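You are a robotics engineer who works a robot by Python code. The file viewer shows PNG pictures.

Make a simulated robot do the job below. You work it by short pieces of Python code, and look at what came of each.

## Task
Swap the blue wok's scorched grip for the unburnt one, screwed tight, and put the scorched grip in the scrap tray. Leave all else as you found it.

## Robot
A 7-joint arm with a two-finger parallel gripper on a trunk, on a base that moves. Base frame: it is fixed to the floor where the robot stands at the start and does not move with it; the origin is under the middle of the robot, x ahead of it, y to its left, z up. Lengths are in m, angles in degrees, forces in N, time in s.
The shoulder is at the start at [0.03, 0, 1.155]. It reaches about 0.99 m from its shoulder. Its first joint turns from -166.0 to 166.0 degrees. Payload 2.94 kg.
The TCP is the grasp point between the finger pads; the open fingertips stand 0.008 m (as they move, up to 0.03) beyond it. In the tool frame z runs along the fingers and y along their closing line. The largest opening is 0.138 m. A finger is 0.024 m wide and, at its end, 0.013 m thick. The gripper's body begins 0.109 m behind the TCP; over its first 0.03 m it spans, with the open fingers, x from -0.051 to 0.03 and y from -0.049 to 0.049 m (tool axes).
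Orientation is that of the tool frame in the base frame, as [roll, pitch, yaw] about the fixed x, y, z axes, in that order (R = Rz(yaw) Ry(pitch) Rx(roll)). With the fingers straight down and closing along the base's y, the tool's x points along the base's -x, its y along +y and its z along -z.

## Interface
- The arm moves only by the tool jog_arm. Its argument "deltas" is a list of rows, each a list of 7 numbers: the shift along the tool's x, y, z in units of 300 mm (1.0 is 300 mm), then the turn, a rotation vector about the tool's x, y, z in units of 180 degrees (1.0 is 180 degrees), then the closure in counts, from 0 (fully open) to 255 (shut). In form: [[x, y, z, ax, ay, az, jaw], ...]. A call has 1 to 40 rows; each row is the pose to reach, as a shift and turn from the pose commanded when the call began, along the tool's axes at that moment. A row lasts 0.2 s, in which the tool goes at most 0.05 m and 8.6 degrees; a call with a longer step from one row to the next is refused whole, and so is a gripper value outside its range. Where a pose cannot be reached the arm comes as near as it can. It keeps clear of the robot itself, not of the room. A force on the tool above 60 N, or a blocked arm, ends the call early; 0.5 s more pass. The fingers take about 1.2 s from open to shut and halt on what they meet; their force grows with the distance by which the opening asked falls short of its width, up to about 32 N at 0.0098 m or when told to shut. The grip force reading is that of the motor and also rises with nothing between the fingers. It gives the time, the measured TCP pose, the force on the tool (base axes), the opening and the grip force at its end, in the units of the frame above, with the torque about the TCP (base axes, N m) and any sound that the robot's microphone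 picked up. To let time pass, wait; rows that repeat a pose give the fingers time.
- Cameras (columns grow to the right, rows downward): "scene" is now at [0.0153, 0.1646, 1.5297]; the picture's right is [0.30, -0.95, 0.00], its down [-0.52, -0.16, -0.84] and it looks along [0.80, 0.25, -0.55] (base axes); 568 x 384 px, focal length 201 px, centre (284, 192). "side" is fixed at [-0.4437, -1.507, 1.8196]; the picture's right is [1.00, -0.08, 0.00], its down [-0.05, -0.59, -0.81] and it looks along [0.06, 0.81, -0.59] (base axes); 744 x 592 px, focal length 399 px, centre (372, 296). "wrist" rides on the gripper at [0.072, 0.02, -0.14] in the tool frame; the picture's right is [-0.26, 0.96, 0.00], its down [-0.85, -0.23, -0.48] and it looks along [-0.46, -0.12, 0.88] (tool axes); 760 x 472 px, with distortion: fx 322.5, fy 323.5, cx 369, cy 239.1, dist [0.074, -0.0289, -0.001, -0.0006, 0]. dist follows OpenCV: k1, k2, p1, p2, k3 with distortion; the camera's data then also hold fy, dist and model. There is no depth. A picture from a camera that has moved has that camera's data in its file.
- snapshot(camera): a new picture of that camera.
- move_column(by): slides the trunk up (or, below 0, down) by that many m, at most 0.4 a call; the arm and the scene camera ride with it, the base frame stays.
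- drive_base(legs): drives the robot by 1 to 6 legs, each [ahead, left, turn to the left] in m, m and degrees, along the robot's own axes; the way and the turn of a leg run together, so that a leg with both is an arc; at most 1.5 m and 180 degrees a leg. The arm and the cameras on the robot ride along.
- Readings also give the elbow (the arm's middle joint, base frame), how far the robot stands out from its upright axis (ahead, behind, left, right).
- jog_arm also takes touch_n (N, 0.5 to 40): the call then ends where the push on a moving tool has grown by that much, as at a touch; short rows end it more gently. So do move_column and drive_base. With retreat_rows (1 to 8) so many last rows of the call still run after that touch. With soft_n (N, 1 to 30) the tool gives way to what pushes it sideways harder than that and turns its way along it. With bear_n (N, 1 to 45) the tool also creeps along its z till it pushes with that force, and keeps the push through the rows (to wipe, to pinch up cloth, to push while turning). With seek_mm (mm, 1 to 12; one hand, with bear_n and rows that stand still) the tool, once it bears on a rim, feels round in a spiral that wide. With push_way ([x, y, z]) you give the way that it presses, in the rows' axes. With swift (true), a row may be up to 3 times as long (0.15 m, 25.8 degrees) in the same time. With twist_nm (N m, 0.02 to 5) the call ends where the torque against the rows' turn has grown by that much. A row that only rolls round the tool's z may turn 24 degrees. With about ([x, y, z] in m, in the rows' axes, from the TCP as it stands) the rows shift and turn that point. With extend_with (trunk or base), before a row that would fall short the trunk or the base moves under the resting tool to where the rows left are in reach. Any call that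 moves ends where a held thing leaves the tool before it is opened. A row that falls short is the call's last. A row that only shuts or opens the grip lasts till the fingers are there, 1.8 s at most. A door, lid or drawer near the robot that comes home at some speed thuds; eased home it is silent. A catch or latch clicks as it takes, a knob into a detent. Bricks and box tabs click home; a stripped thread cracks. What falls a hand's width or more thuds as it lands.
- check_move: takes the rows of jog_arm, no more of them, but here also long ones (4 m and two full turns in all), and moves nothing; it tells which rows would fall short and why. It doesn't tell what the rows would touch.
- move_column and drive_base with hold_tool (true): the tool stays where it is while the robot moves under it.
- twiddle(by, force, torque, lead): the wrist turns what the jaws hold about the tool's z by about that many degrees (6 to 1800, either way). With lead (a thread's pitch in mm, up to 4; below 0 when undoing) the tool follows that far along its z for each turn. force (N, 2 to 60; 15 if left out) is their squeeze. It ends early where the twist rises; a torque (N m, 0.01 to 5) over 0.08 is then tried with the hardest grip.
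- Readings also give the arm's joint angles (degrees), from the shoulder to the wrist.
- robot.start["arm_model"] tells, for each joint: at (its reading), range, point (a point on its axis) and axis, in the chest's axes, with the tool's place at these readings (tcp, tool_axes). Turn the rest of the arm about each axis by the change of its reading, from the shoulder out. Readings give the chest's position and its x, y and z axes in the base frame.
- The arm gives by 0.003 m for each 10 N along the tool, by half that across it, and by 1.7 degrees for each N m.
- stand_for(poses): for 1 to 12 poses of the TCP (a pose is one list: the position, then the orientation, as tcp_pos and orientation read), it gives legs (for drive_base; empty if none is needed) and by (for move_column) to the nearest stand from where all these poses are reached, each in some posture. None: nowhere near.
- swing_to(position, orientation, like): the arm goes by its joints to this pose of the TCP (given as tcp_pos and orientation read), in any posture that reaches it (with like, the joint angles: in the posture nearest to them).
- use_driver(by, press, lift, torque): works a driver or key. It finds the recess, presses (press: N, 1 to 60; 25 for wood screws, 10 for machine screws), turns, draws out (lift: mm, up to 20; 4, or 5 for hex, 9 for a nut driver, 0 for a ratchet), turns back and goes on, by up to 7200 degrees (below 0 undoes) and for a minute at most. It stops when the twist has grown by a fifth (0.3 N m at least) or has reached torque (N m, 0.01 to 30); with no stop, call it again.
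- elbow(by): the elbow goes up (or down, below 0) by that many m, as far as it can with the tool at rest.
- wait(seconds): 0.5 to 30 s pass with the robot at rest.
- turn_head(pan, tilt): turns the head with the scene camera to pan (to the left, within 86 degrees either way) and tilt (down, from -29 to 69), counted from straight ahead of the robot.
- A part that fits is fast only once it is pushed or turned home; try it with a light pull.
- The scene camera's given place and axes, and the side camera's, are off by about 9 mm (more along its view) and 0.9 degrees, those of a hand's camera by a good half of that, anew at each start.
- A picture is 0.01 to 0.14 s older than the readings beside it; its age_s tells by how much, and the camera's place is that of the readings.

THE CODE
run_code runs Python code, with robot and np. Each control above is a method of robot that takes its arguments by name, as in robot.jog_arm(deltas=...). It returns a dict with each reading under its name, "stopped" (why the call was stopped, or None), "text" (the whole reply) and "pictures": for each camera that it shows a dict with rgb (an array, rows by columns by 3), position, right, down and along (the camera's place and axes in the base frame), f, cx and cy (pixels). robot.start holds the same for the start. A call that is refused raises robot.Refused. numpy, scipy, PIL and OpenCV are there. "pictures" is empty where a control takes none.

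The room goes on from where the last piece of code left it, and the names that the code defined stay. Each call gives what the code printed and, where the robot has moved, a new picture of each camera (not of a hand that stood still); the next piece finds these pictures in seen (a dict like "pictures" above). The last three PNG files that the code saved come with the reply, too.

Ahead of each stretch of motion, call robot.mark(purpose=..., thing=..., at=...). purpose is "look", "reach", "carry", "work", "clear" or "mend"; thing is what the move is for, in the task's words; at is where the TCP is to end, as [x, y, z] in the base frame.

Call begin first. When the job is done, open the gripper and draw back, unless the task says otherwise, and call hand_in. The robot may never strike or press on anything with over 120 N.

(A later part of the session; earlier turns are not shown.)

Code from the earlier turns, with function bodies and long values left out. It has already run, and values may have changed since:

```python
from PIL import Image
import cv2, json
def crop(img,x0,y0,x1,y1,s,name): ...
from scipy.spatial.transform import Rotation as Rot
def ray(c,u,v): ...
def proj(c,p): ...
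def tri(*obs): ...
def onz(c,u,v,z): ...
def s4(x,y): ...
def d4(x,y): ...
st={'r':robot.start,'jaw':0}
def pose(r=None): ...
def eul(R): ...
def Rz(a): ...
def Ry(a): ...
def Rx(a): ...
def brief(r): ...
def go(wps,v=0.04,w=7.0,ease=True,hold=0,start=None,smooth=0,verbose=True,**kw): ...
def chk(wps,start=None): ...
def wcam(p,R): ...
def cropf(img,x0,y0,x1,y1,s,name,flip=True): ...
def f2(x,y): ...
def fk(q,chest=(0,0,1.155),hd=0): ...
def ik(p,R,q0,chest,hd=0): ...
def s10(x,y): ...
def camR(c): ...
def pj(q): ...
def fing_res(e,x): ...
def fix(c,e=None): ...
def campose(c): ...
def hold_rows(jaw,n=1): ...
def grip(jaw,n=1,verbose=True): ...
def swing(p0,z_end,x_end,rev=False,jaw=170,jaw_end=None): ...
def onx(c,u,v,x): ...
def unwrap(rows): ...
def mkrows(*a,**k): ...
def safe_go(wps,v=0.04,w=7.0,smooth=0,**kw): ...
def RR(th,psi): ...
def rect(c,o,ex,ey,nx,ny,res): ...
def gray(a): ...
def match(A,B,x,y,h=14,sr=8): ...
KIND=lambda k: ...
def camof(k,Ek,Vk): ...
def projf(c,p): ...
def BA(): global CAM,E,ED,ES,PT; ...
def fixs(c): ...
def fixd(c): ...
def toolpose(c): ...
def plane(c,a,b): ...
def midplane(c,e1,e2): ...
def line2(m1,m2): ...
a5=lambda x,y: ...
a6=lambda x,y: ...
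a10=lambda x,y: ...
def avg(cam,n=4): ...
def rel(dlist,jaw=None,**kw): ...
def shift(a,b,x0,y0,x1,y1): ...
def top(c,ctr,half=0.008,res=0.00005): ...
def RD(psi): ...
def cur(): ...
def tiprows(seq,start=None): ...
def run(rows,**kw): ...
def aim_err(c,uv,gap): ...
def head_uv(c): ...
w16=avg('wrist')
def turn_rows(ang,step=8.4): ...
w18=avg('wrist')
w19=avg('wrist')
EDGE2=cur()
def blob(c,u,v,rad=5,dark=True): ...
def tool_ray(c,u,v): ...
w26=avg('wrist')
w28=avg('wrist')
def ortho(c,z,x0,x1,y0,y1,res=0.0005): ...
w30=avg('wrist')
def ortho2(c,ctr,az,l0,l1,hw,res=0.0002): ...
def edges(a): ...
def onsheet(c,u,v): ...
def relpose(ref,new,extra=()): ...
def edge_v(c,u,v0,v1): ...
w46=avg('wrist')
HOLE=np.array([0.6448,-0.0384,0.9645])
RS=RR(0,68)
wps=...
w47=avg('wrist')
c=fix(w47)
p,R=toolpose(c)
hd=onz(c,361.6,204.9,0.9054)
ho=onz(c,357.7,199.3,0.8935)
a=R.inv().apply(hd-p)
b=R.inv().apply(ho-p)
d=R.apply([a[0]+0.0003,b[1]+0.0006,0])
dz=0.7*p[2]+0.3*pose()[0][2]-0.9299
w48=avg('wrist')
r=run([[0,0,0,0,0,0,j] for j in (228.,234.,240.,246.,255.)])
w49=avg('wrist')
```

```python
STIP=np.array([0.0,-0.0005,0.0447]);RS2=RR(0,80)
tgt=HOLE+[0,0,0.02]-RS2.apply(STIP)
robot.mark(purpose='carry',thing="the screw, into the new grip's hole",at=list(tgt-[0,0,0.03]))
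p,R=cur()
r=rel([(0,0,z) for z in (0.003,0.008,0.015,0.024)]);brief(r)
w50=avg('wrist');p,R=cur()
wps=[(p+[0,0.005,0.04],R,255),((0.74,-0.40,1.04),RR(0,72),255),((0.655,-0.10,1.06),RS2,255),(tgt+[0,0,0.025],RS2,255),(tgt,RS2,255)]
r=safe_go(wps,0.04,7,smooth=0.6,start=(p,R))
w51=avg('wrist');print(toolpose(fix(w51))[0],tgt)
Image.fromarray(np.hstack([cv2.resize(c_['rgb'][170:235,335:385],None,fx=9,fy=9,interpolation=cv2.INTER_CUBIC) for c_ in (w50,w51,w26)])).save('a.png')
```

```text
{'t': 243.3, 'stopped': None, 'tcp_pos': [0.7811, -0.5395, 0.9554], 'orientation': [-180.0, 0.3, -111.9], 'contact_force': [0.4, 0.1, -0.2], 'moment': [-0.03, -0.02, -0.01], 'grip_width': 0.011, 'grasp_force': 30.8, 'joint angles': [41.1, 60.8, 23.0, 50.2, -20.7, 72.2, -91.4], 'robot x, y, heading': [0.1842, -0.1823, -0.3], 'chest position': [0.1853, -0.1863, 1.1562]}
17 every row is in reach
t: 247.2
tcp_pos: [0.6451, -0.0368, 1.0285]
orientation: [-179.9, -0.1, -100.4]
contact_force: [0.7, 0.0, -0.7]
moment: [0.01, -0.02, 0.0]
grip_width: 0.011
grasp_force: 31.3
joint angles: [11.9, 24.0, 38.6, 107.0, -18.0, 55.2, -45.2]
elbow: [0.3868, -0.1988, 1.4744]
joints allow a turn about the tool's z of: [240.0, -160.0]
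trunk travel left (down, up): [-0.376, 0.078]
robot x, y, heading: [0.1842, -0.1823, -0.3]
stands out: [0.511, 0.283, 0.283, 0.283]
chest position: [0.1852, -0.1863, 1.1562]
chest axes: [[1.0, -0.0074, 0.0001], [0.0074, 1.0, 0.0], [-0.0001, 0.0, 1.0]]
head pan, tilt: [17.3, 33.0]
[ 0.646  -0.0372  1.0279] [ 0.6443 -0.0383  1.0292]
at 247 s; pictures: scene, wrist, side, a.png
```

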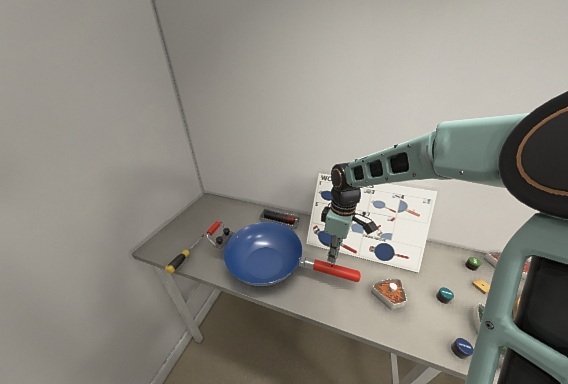

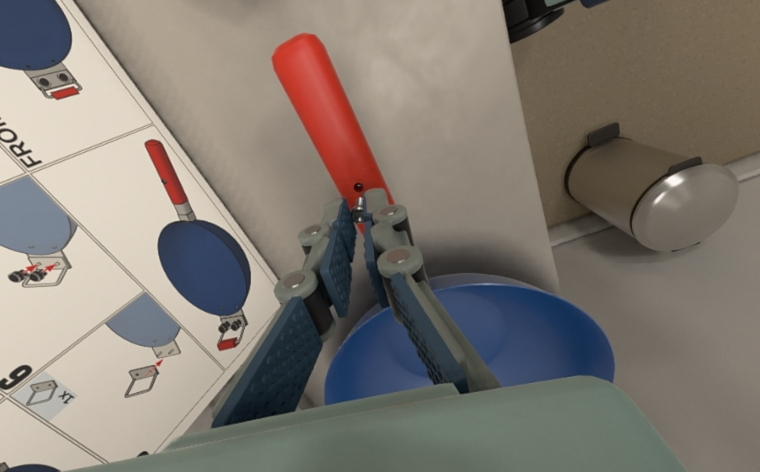

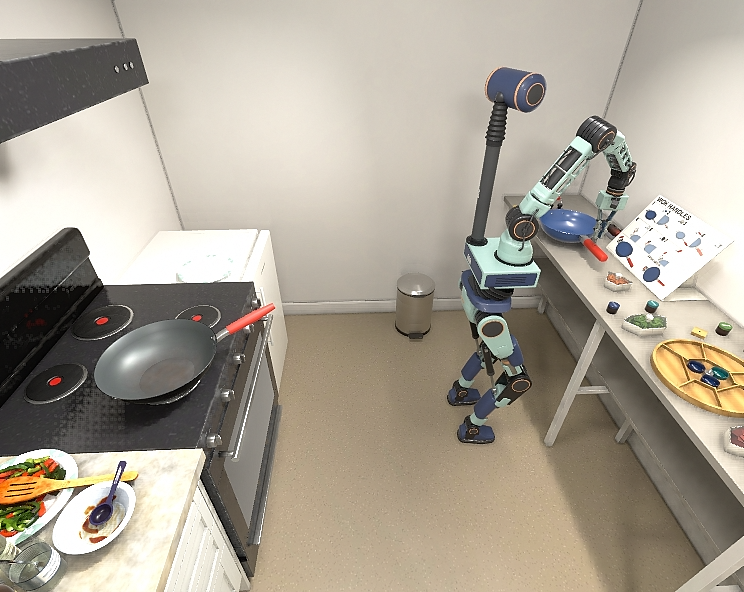

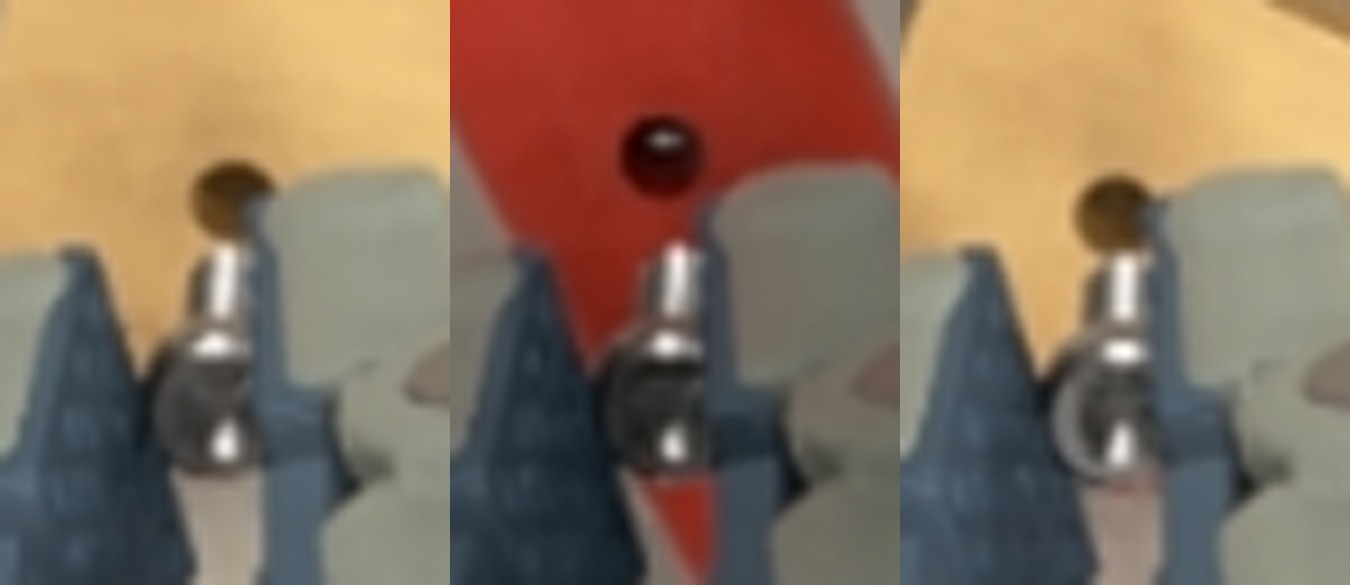

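```python
c=fix(w51);p,R=toolpose(c)
o_,d_=tool_ray(c,360.2,200.8);STIP=o_+d_*(0.0452-o_[2])/d_[2];print('tip',STIP)
h=onz(c,358.6,187.3,0.9645);t=p+R.apply(STIP);d=h-t;print(h,t,d)
r=rel([(d[0]*f,d[1]*f,-z) for f,z in ((0.6,0.004),(1,0.009),(1,0.012))]);brief(r)
w52=avg('wrist');print(toolpose(fix(w52))[0],projf(fix(w52),h))
crop(w52['rgb'],335,170,385,235,14,'a.png')
```

```text
tip [ 0.     -0.0003  0.0452]
[ 0.6464 -0.0401  0.9645] [ 0.6463 -0.0373  0.9827] [ 0.0002 -0.0028 -0.0182]
{'t': 248.0, 'stopped': None, 'tcp_pos': [0.645, -0.0389, 1.0163], 'orientation': [180.0, 0.0, -100.4], 'contact_force': [-0.3, -0.2, -0.6], 'moment': [0.02, 0.01, 0.02], 'grip_width': 0.011, 'grasp_force': 30.4, 'joint angles': [11.7, 25.1, 38.1, 107.7, -18.8, 53.6, -44.9], 'robot x, y, heading': [0.1842, -0.1823, -0.3], 'chest position': [0.1854, -0.1863, 1.1562]}
[ 0.6463 -0.0391  1.0175] [[359.8758 195.0846]]
at 248 s; pictures: scene, wrist, side, a.png
```

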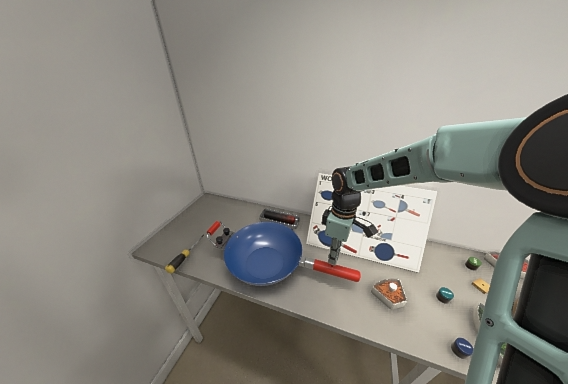

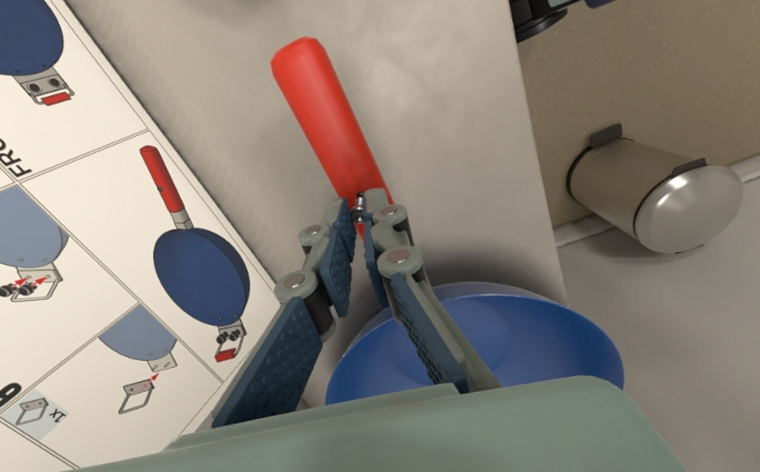

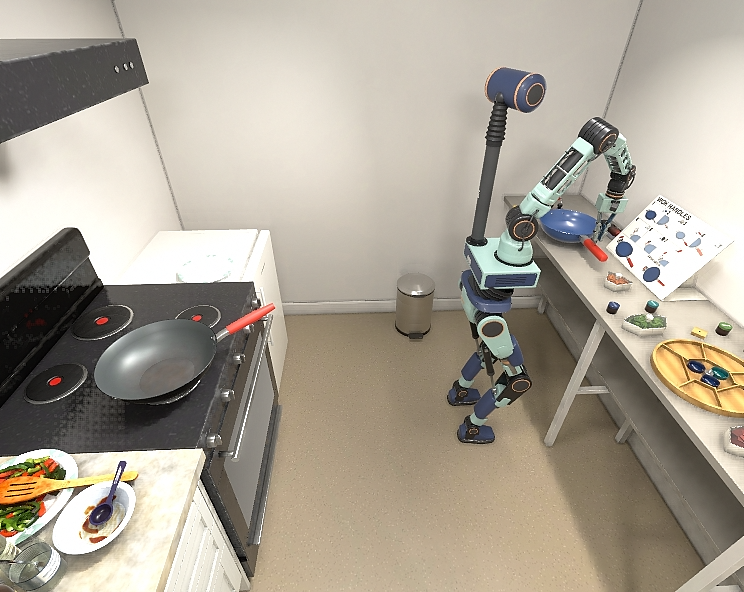

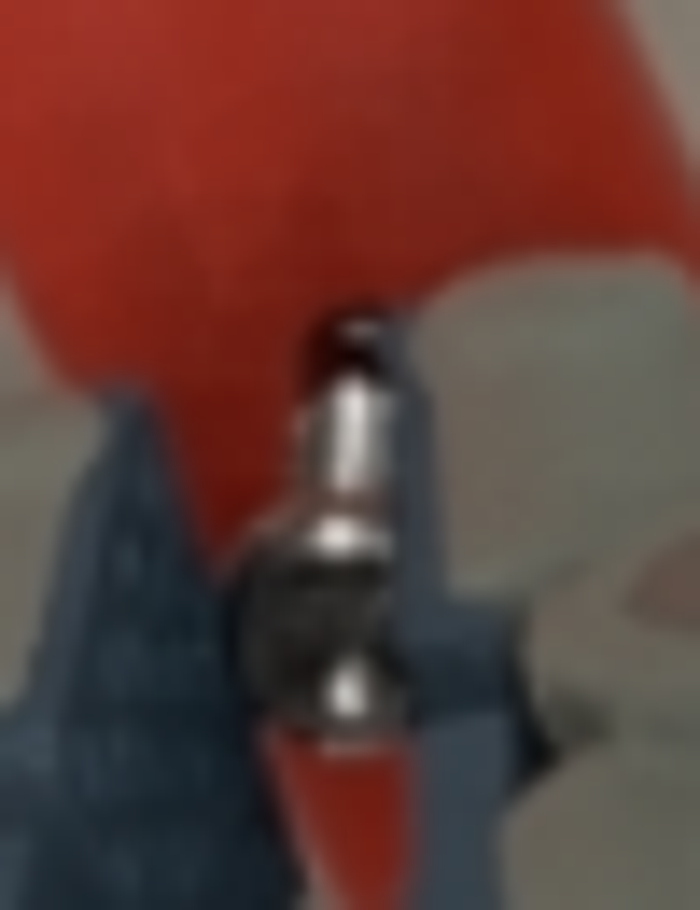

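```python
c=fix(w52);p,R=toolpose(c);p=0.5*(p+pose()[0])
q=projf(c,toolpose(c)[0]+R.apply(STIP+[0,0,p[2]-0.0452-0.9645]))[0];e=np.array([361.1,196.3])-q;print(q,e)
d=R.apply(np.array([-0.26,0.96,0])*e[0]*0.00064+np.array([-0.966,-0.26,0])*e[1]*0.0007);print(d)
zs=[0.002,0.004,0.006,0.008,0.010,0.012,0.014,0.016,0.0175,0.019,0.020,0.021,0.022,0.023,0.024]
r=rel([(d[0],d[1],-z) for z in zs],touch_n=2.2);print(r['text'])
w53=avg('wrist');print(toolpose(fix(w53))[0])
crop(w53['rgb'],335,170,385,235,14,'a.png')
```

```text
[360.4041 196.6407] [ 0.6959 -0.3407]
[-0.0005 -0.      0.    ]
t: 251.1
tcp_pos: [0.6454, -0.0399, 0.9975]
orientation: [180.0, 0.0, -100.4]
contact_force: [-0.7, -0.2, 1.2]
moment: [0.03, -0.04, -0.03]
grip_width: 0.011
grasp_force: 31.0
joint angles: [10.9, 26.7, 36.9, 109.1, -20.3, 50.8, -43.9]
elbow: [0.399, -0.2001, 1.4669]
joints allow a turn about the tool's z of: [280.0, -160.0]
trunk travel left (down, up): [-0.376, 0.077]
robot x, y, heading: [0.1842, -0.1823, -0.3]
stands out: [0.512, 0.283, 0.283, 0.283]
chest position: [0.1853, -0.1863, 1.1562]
chest axes: [[1.0, -0.0074, 0.0], [0.0074, 1.0, 0.0], [0.0, 0.0, 1.0]]
head pan, tilt: [17.3, 33.0]
stopped in row 13: the force on the tool changed by as much as was asked; the commanded pose now lies on the row's line, as far along as the tool got
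[ 0.6454 -0.041   0.9967]
at 251 s; pictures: scene, wrist, side, a.png
```

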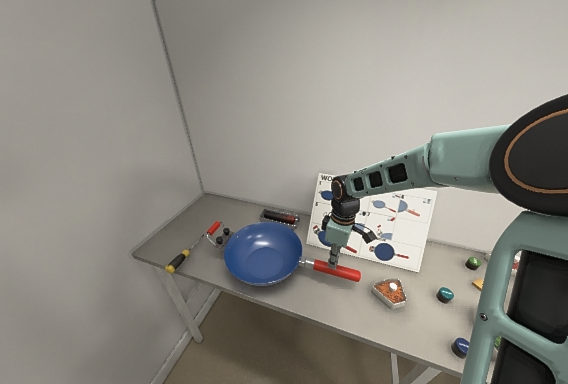

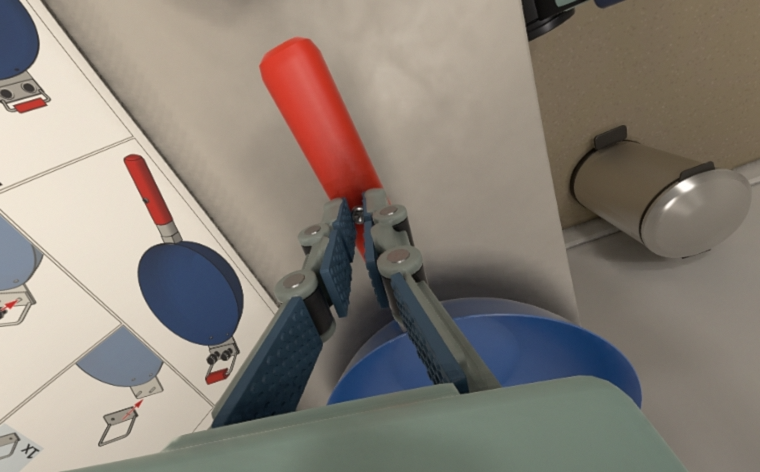

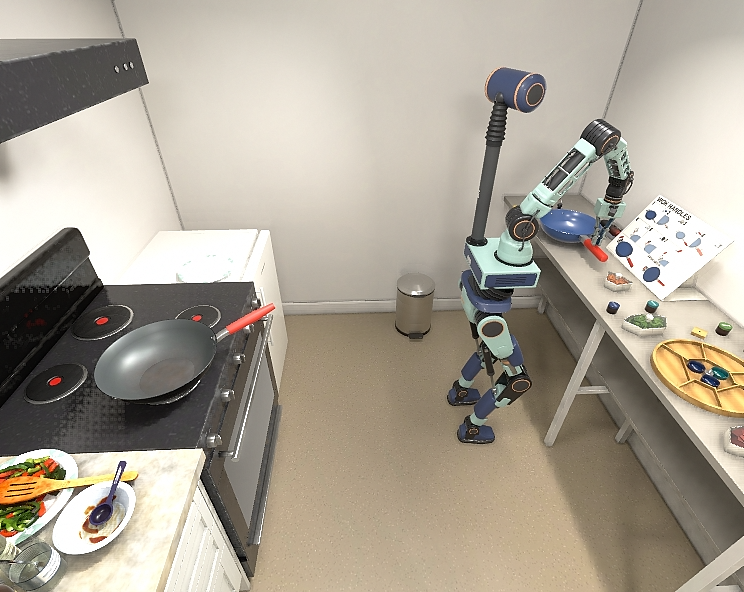

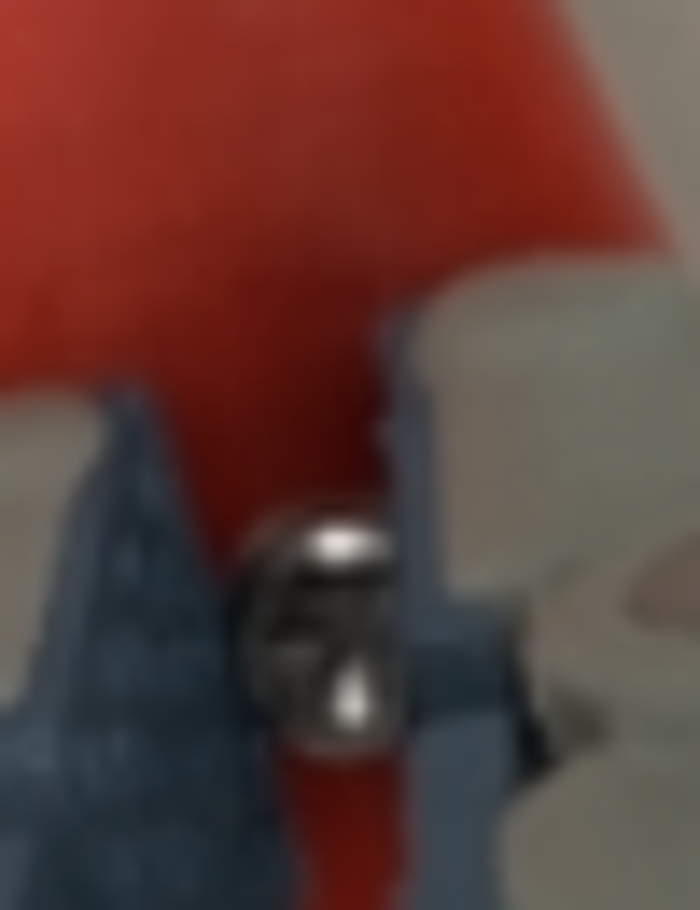

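```python
robot.mark(purpose='work',thing='start the screw in its thread',at=[0.6454,-0.040,0.9955])
r=robot.twiddle(by=720,force=15,lead=0.8);st['r']=r;print(r['text'])
w54=avg('wrist');s54=avg('scene');print(toolpose(fix(w54))[0])
crop(w54['rgb'],310,160,410,260,9,'a.png')
```

```text
t: 286.5
tcp_pos: [0.6452, -0.0391, 0.9947]
orientation: [-179.7, -0.1, 79.1]
contact_force: [0.3, -0.2, 0.4]
mean force: [0.11, -0.02, 0.16]
moment: [-0.02, -0.02, 0.03]
grip_width: 0.0171
grasp_force: 0.1
joint angles: [-43.5, 25.6, -30.0, 108.9, 16.6, 50.0, 105.6]
elbow: [0.3585, -0.0685, 1.4695]
trunk travel left (down, up): [-0.376, 0.077]
robot x, y, heading: [0.1842, -0.1823, -0.3]
stands out: [0.513, 0.283, 0.283, 0.283]
chest position: [0.1853, -0.1863, 1.1562]
chest axes: [[1.0, -0.0074, 0.0], [0.0074, 1.0, 0.0], [0.0, 0.0, 1.0]]
head pan, tilt: [17.3, 33.0]
fingers rolled: 720.0
strokes: 5
[ 0.645  -0.0382  0.9946]
at 287 s; pictures: scene, wrist, side, a.png
```

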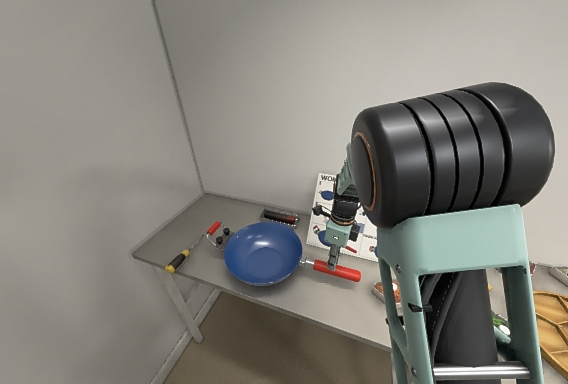

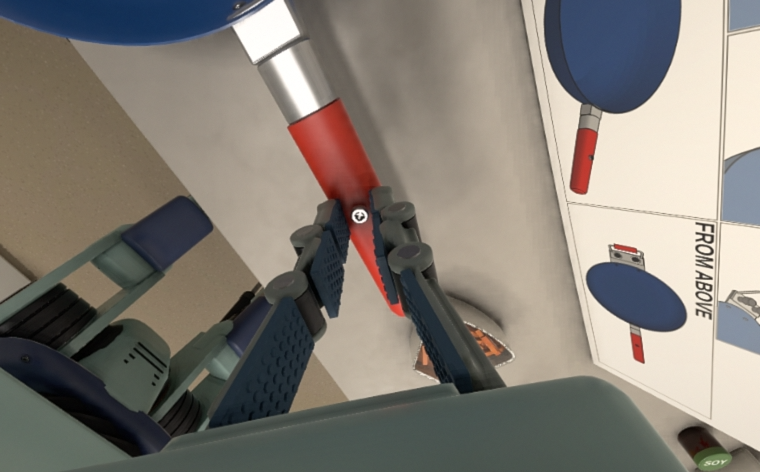

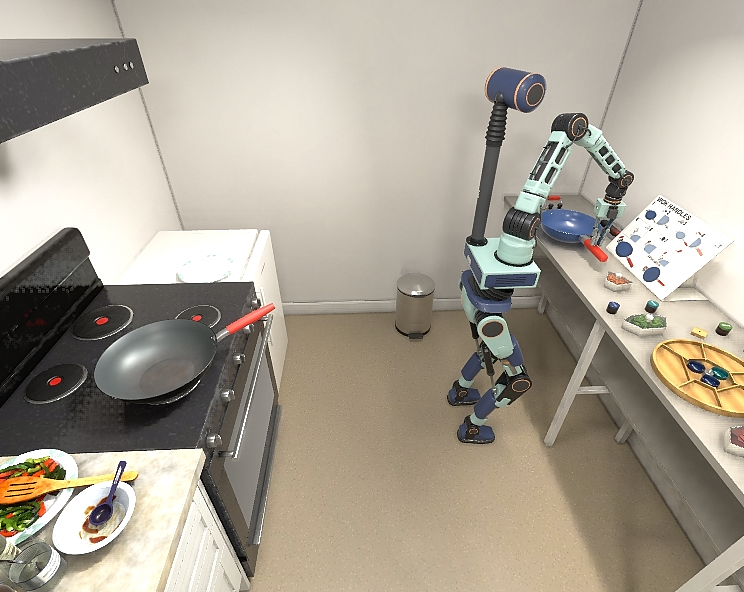

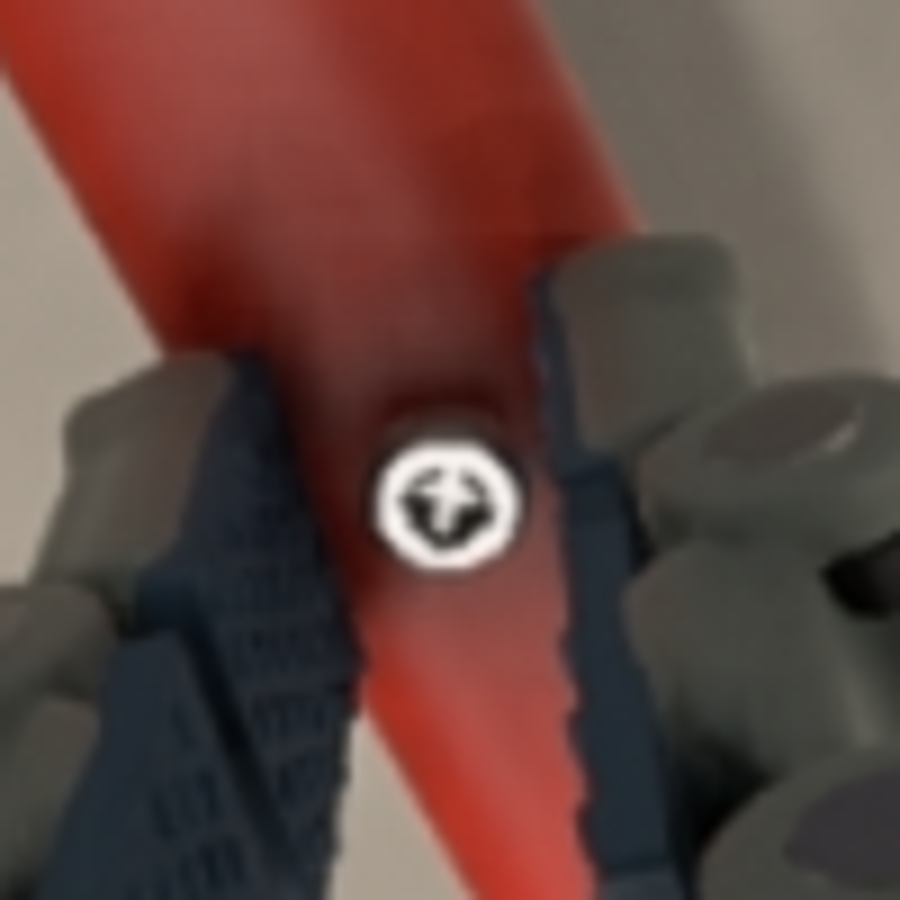

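```python
robot.mark(purpose='clear',thing='the screw',at=[0.645,-0.03,1.09])
p,R=cur()
r=safe_go([(p+[0,0,0.025],R,215),((0.645,-0.035,1.06),RR(0,-50),195),((0.66,-0.01,1.10),RR(0,10),175)],0.03,8,smooth=1,start=(p,R),verbose=False);brief(r)
w55=avg('wrist');s55=avg('scene')
robot.mark(purpose='reach',thing='the screwdriver, from behind',at=[0.525,0.5176,0.897])
r=robot.drive_base(legs=[[-0.057,0.298,0]]);st['r']=r;brief(r)
print(EDGE2[0],eul(EDGE2[1]))
wps=[((0.645,0.42,1.12),RR(18,90),165),((0.60,0.52,1.06),RR(50,150),160),((0.53,0.519,0.98),RR(80,178),160),((0.512,0.518,0.935),RR(86.1,180),160)]
r=safe_go(wps,0.04,7.5,smooth=1.2,start=cur())
w56=avg('wrist');print(toolpose(fix(w56))[0])
crop(w55['rgb'],270,110,470,220,7,'a.png')
```

```text
17 every row is in reach
{'t': 290.2, 'stopped': None, 'tcp_pos': [0.6596, -0.0096, 1.1001], 'orientation': [-179.8, 0.1, -169.6], 'contact_force': [0.1, 0.3, 0.4], 'moment': [0.02, 0.01, 0.0], 'grip_width': 0.042, 'grasp_force': 0.1, 'joint angles': [-30.2, 18.5, -10.3, 96.3, 3.4, 65.5, 8.3], 'robot x, y, heading': [0.1842, -0.1823, -0.3], 'chest position': [0.1854, -0.1862, 1.1562]}
{'t': 293.5, 'stopped': None, 'tcp_pos': [0.6064, 0.2866, 1.1003], 'orientation': [-179.8, 0.1, -169.9], 'contact_force': [0.5, 0.0, -0.1], 'moment': [0.05, 0.01, 0.03], 'grip_width': 0.042, 'grasp_force': 0.0, 'joint angles': [-30.3, 18.5, -10.4, 96.4, 3.4, 65.4, 8.5], 'robot x, y, heading': [0.1295, 0.1133, -0.3], 'chest position': [0.1304, 0.1136, 1.1564]}
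[0.5253 0.5189 0.8992] [-177.9382  -87.0965   -1.9973]
29 every row is in reach
t: 299.8
tcp_pos: [0.5111, 0.5184, 0.9356]
orientation: [179.0, -86.2, 1.0]
contact_force: [0.2, 0.4, -0.4]
moment: [0.0, -0.01, 0.02]
grip_width: 0.0513
grasp_force: 0.0
joint angles: [-87.3, 62.3, -8.7, 110.7, -95.9, 77.8, -6.4]
elbow: [0.184, 0.4462, 1.2944]
joints allow a turn about the tool's z of: [180.0, -160.0]
trunk travel left (down, up): [-0.376, 0.077]
robot x, y, heading: [0.1295, 0.1135, -0.3]
stands out: [0.408, 0.283, 0.456, 0.283]
chest position: [0.1304, 0.1138, 1.1565]
chest axes: [[1.0, -0.0089, 0.0], [0.0089, 1.0, 0.0001], [0.0, -0.0001, 1.0]]
head pan, tilt: [17.3, 33.0]
[0.511  0.5199 0.9354]
at 300 s; pictures: scene, wrist, side, a.png
```

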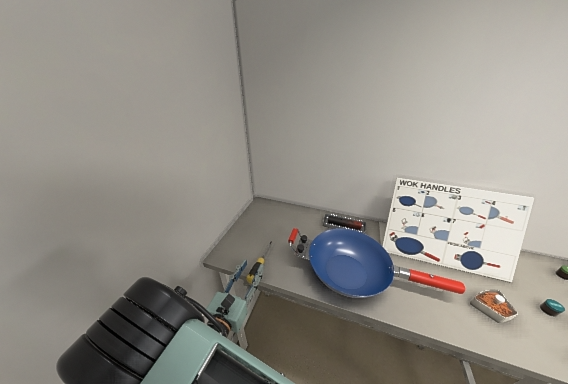

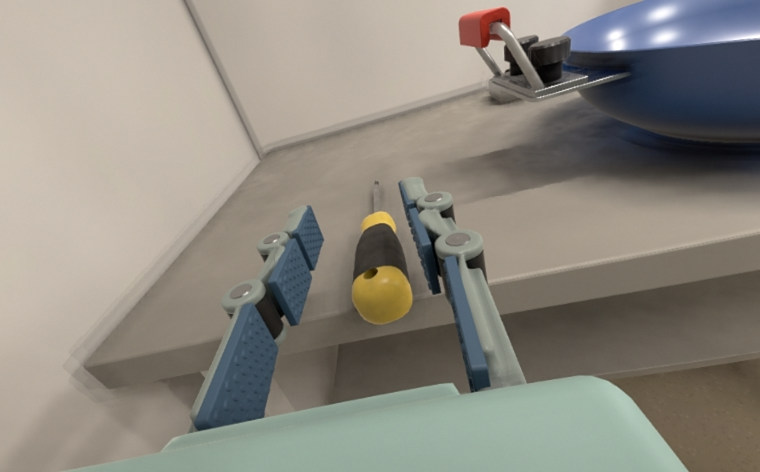

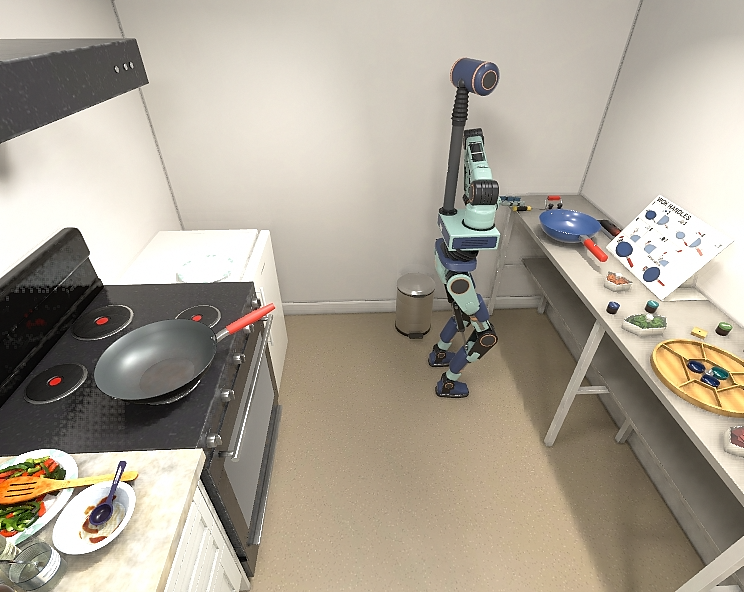

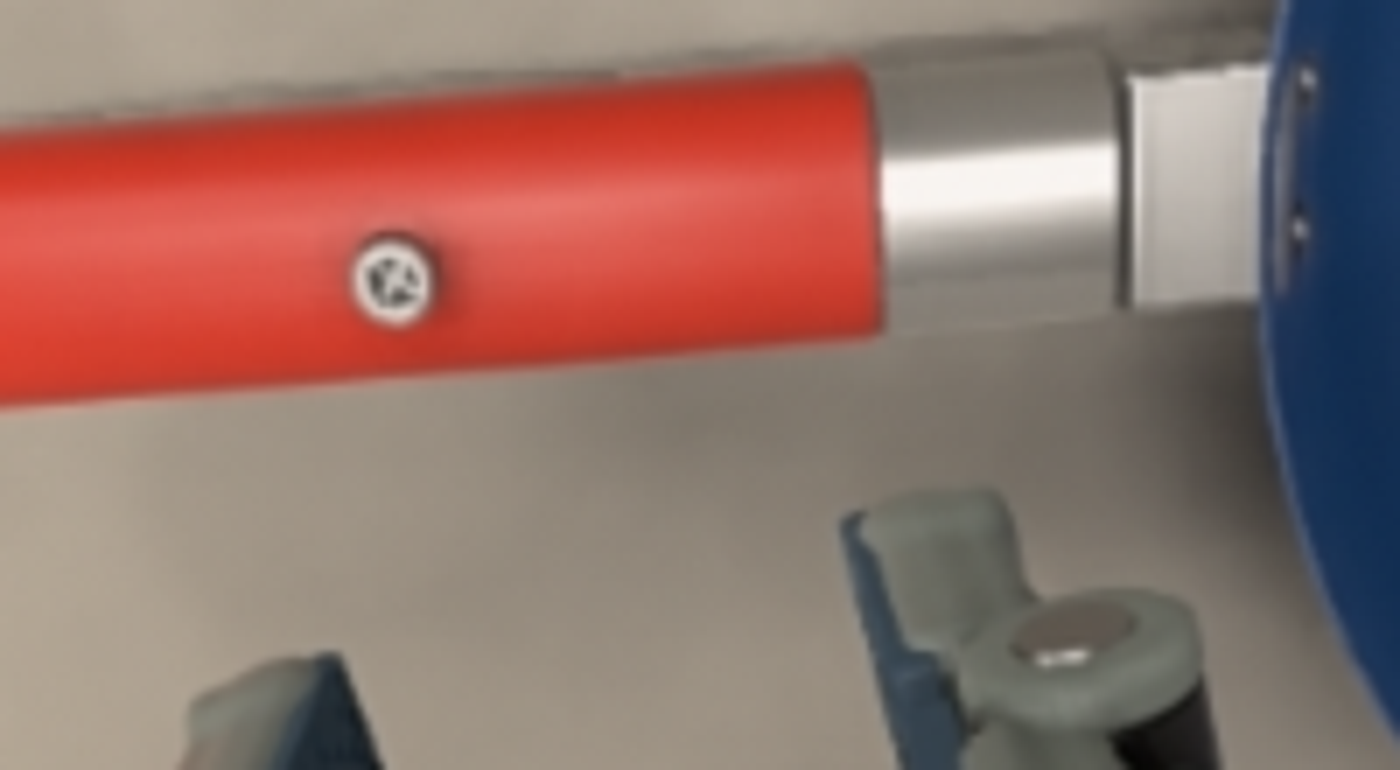

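```python
c=fix(w56)
print('hole',onz(c,370.3,273.3,0.9107),'was',PT['hole1'],onz(fix(w19),*blob(w19,344,228,8),0.9107))
print('butt',onz(c,382.5,295,0.898),'shaft',onz(c,377.3,208,0.892),onz(c,377,184,0.888))
print('screw',tri((fix(w55),270+394/7,110+284/7),(fix(w54),359.8,216.1)))
tg=np.array([0.5255,0.5*(onz(c,382.5,295,0.898)[1]+onz(c,377.3,208,0.892)[1]),0.897]);print(tg)
r=go([(tg+[-0.005,0,0.012],RR(86.1,180),163),(tg,RR(86.1,180),170)],0.012,7,start=toolpose(c),verbose=False,ease=False,touch_n=3);brief(r)
r=grip(255)
w57=avg('wrist');print(toolpose(fix(w57))[0],toolpose(fix(w57))[1].as_matrix()[:,2]);EDGE3=cur()
Image.fromarray(np.hstack([w18['rgb'][130:330,280:450],w57['rgb'][130:330,280:450]])).resize((1360,800),Image.BICUBIC).save('a.png')
```

```text
hole [0.5094 0.5208 0.9107] was [0.509  0.5223 0.9107] [0.5162 0.5231 0.9107]
butt [0.5046 0.5174 0.898 ] shaft [0.6215 0.5165 0.892 ] [0.6831 0.5151 0.888 ]
screw (array([ 0.645 , -0.0393,  0.9718]), [0.0009, 0.0009])
[0.5255 0.517  0.897 ]
{'t': 301.8, 'stopped': None, 'tcp_pos': [0.5272, 0.5159, 0.8956], 'orientation': [179.5, -86.2, 0.5], 'contact_force': [-0.6, 0.6, 0.3], 'moment': [-0.04, -0.01, -0.03], 'grip_width': 0.0463, 'grasp_force': 0.0, 'joint angles': [-85.7, 68.5, -9.2, 106.6, -97.1, 77.0, -4.0], 'robot x, y, heading': [0.1295, 0.1135, -0.3], 'chest position': [0.1304, 0.114, 1.1565]}
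{'t': 302.6, 'stopped': None, 'tcp_pos': [0.5272, 0.5159, 0.8958], 'orientation': [179.8, -86.1, 0.2], 'contact_force': [-0.3, -0.1, 0.5], 'moment': [0.03, -0.02, -0.02], 'grip_width': 0.0336, 'grasp_force': 31.3, 'joint angles': [-85.7, 68.4, -9.2, 106.7, -97.2, 77.0, -4.0], 'robot x, y, heading': [0.1295, 0.1135, -0.3], 'chest position': [0.1304, 0.114, 1.1565]}
[0.5261 0.5178 0.8978] [ 0.9977 -0.0004 -0.0678]
at 303 s; pictures: scene, wrist, side, a.png
```

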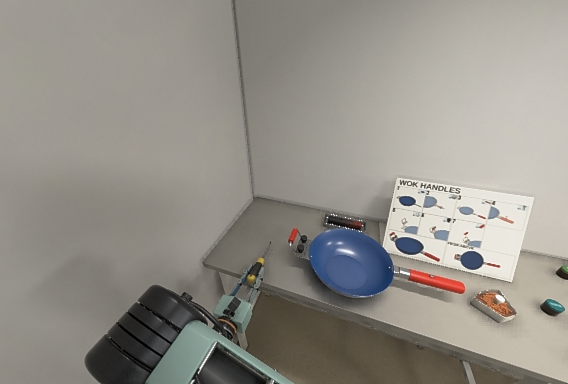

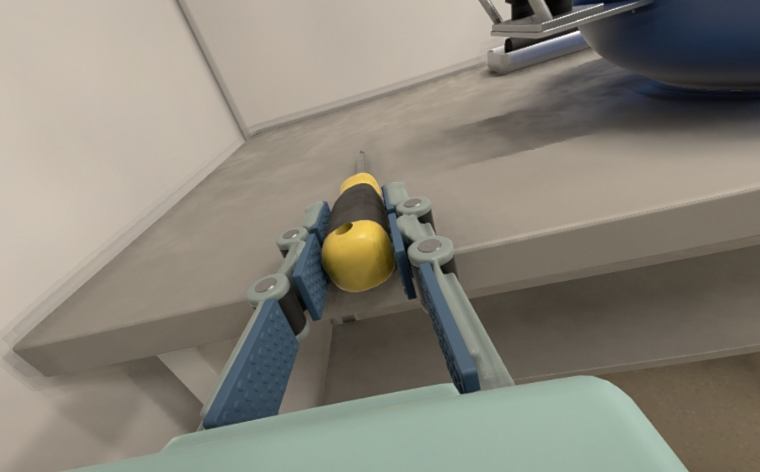

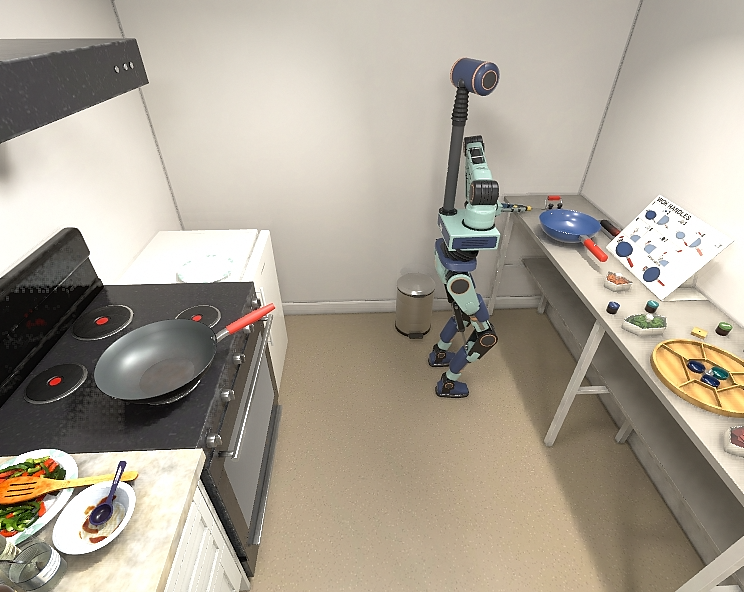

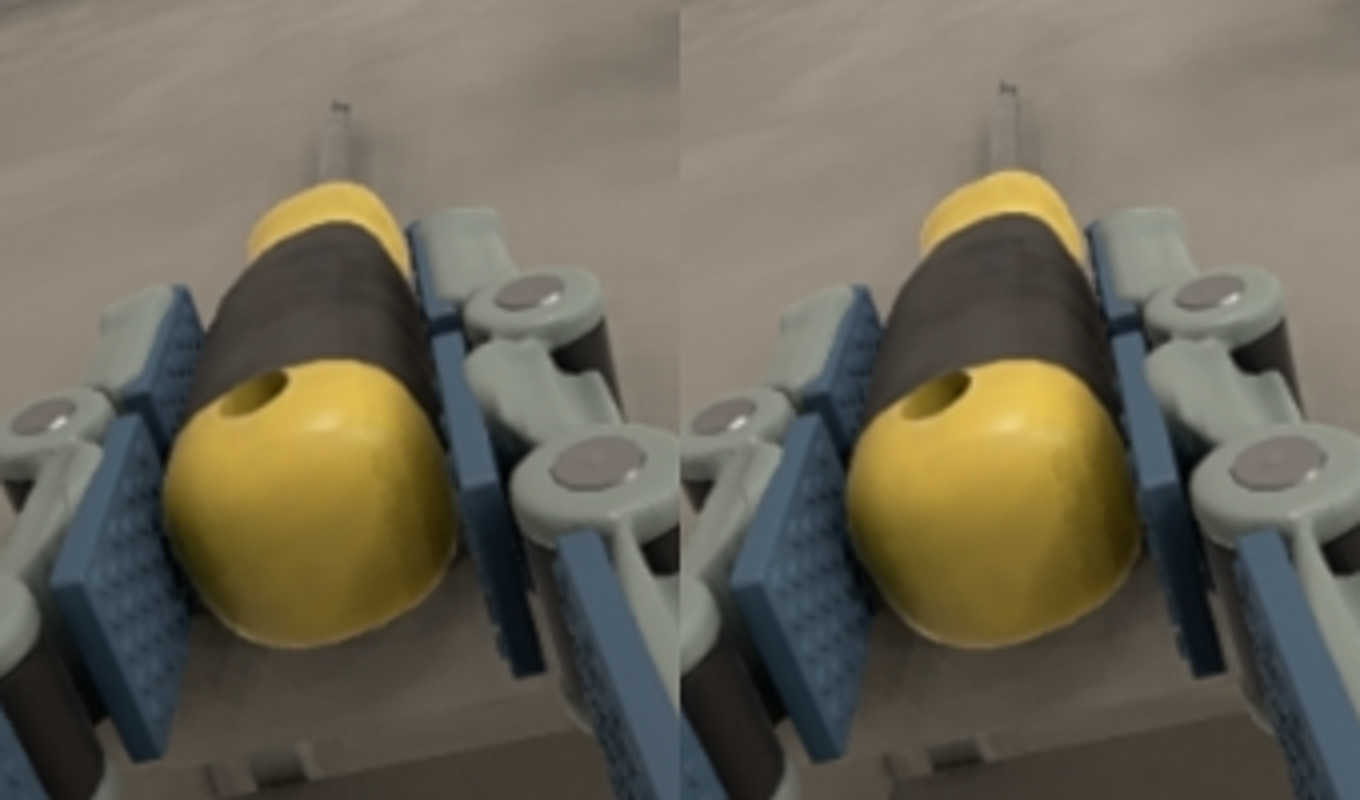

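```python
def tip_from(c,u,v,z):
    o_,d_=tool_ray(fix(c),u,v);return o_+d_*(z-o_[2])/d_[2]
print(tip_from(w16,364.2,155.6,0.173),tip_from(w57,361.9,151.6,0.1725))
TIP=tip_from(w57,361.9,151.6,0.1725)+(np.array([-0.0044,-0.0003,0.173])-tip_from(w16,364.2,155.6,0.173));print(TIP)
SH=TIP-np.array([-0.0005,0,0]);SH/=np.linalg.norm(SH);ax=np.cross(SH,[0,0,1]);RT=Rot.from_rotvec(ax/np.linalg.norm(ax)*np.arcsin(np.linalg.norm(ax)))
SCR=np.array([0.645,-0.039,0.9705]);Rs=RD(125);tg=SCR+[0,0,0.012]-Rs.apply(TIP)
robot.mark(purpose='carry',thing="the screwdriver, to the new grip's screw",at=list(tg))
wps=[((0.535,0.518,0.96),RR(84,180),255),((0.61,0.53,1.10),RR(58,172),255),((0.67,0.42,1.22),RR(28,152),255),((0.67,0.15,1.25),RR(8,132),255),(tg+[0,0,0.06],Rs,255),(tg,Rs,255)]
r=safe_go(wps,0.04,7,smooth=1.2,start=EDGE3)
w58=avg('wrist');s58=avg('scene');p,R=toolpose(fix(w58));print(p+R.apply(TIP))
crop(w58['rgb'],340,125,390,175,18,'a.png');crop(s58['rgb'],412,245,462,295,18,'b.png')
```

```text
[-0.0041  0.0002  0.173 ] [ 0.0003 -0.0009  0.1725]
[ 0.     -0.0014  0.1725]
26 every row is in reach
t: 308.5
tcp_pos: [0.6465, -0.0409, 1.1539]
orientation: [179.6, 0.2, -54.9]
contact_force: [0.0, 0.5, 0.1]
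moment: [-0.02, 0.02, 0.0]
grip_width: 0.0336
grasp_force: 31.8
joint angles: [5.3, 22.3, -16.0, 82.4, 5.9, 76.6, -147.2]
elbow: [0.326, 0.09, 1.4754]
joints allow a turn about the tool's z of: [360.0, -30.0]
trunk travel left (down, up): [-0.376, 0.077]
robot x, y, heading: [0.1294, 0.1135, -0.3]
stands out: [0.575, 0.283, 0.283, 0.283]
chest position: [0.1303, 0.1139, 1.156]
chest axes: [[1.0, -0.0089, 0.0], [0.0089, 1.0, 0.0], [0.0, 0.0, 1.0]]
head pan, tilt: [17.3, 33.0]
[ 0.6461 -0.0405  0.9799]
at 308 s; pictures: scene, wrist, side, a.png, b.png
```

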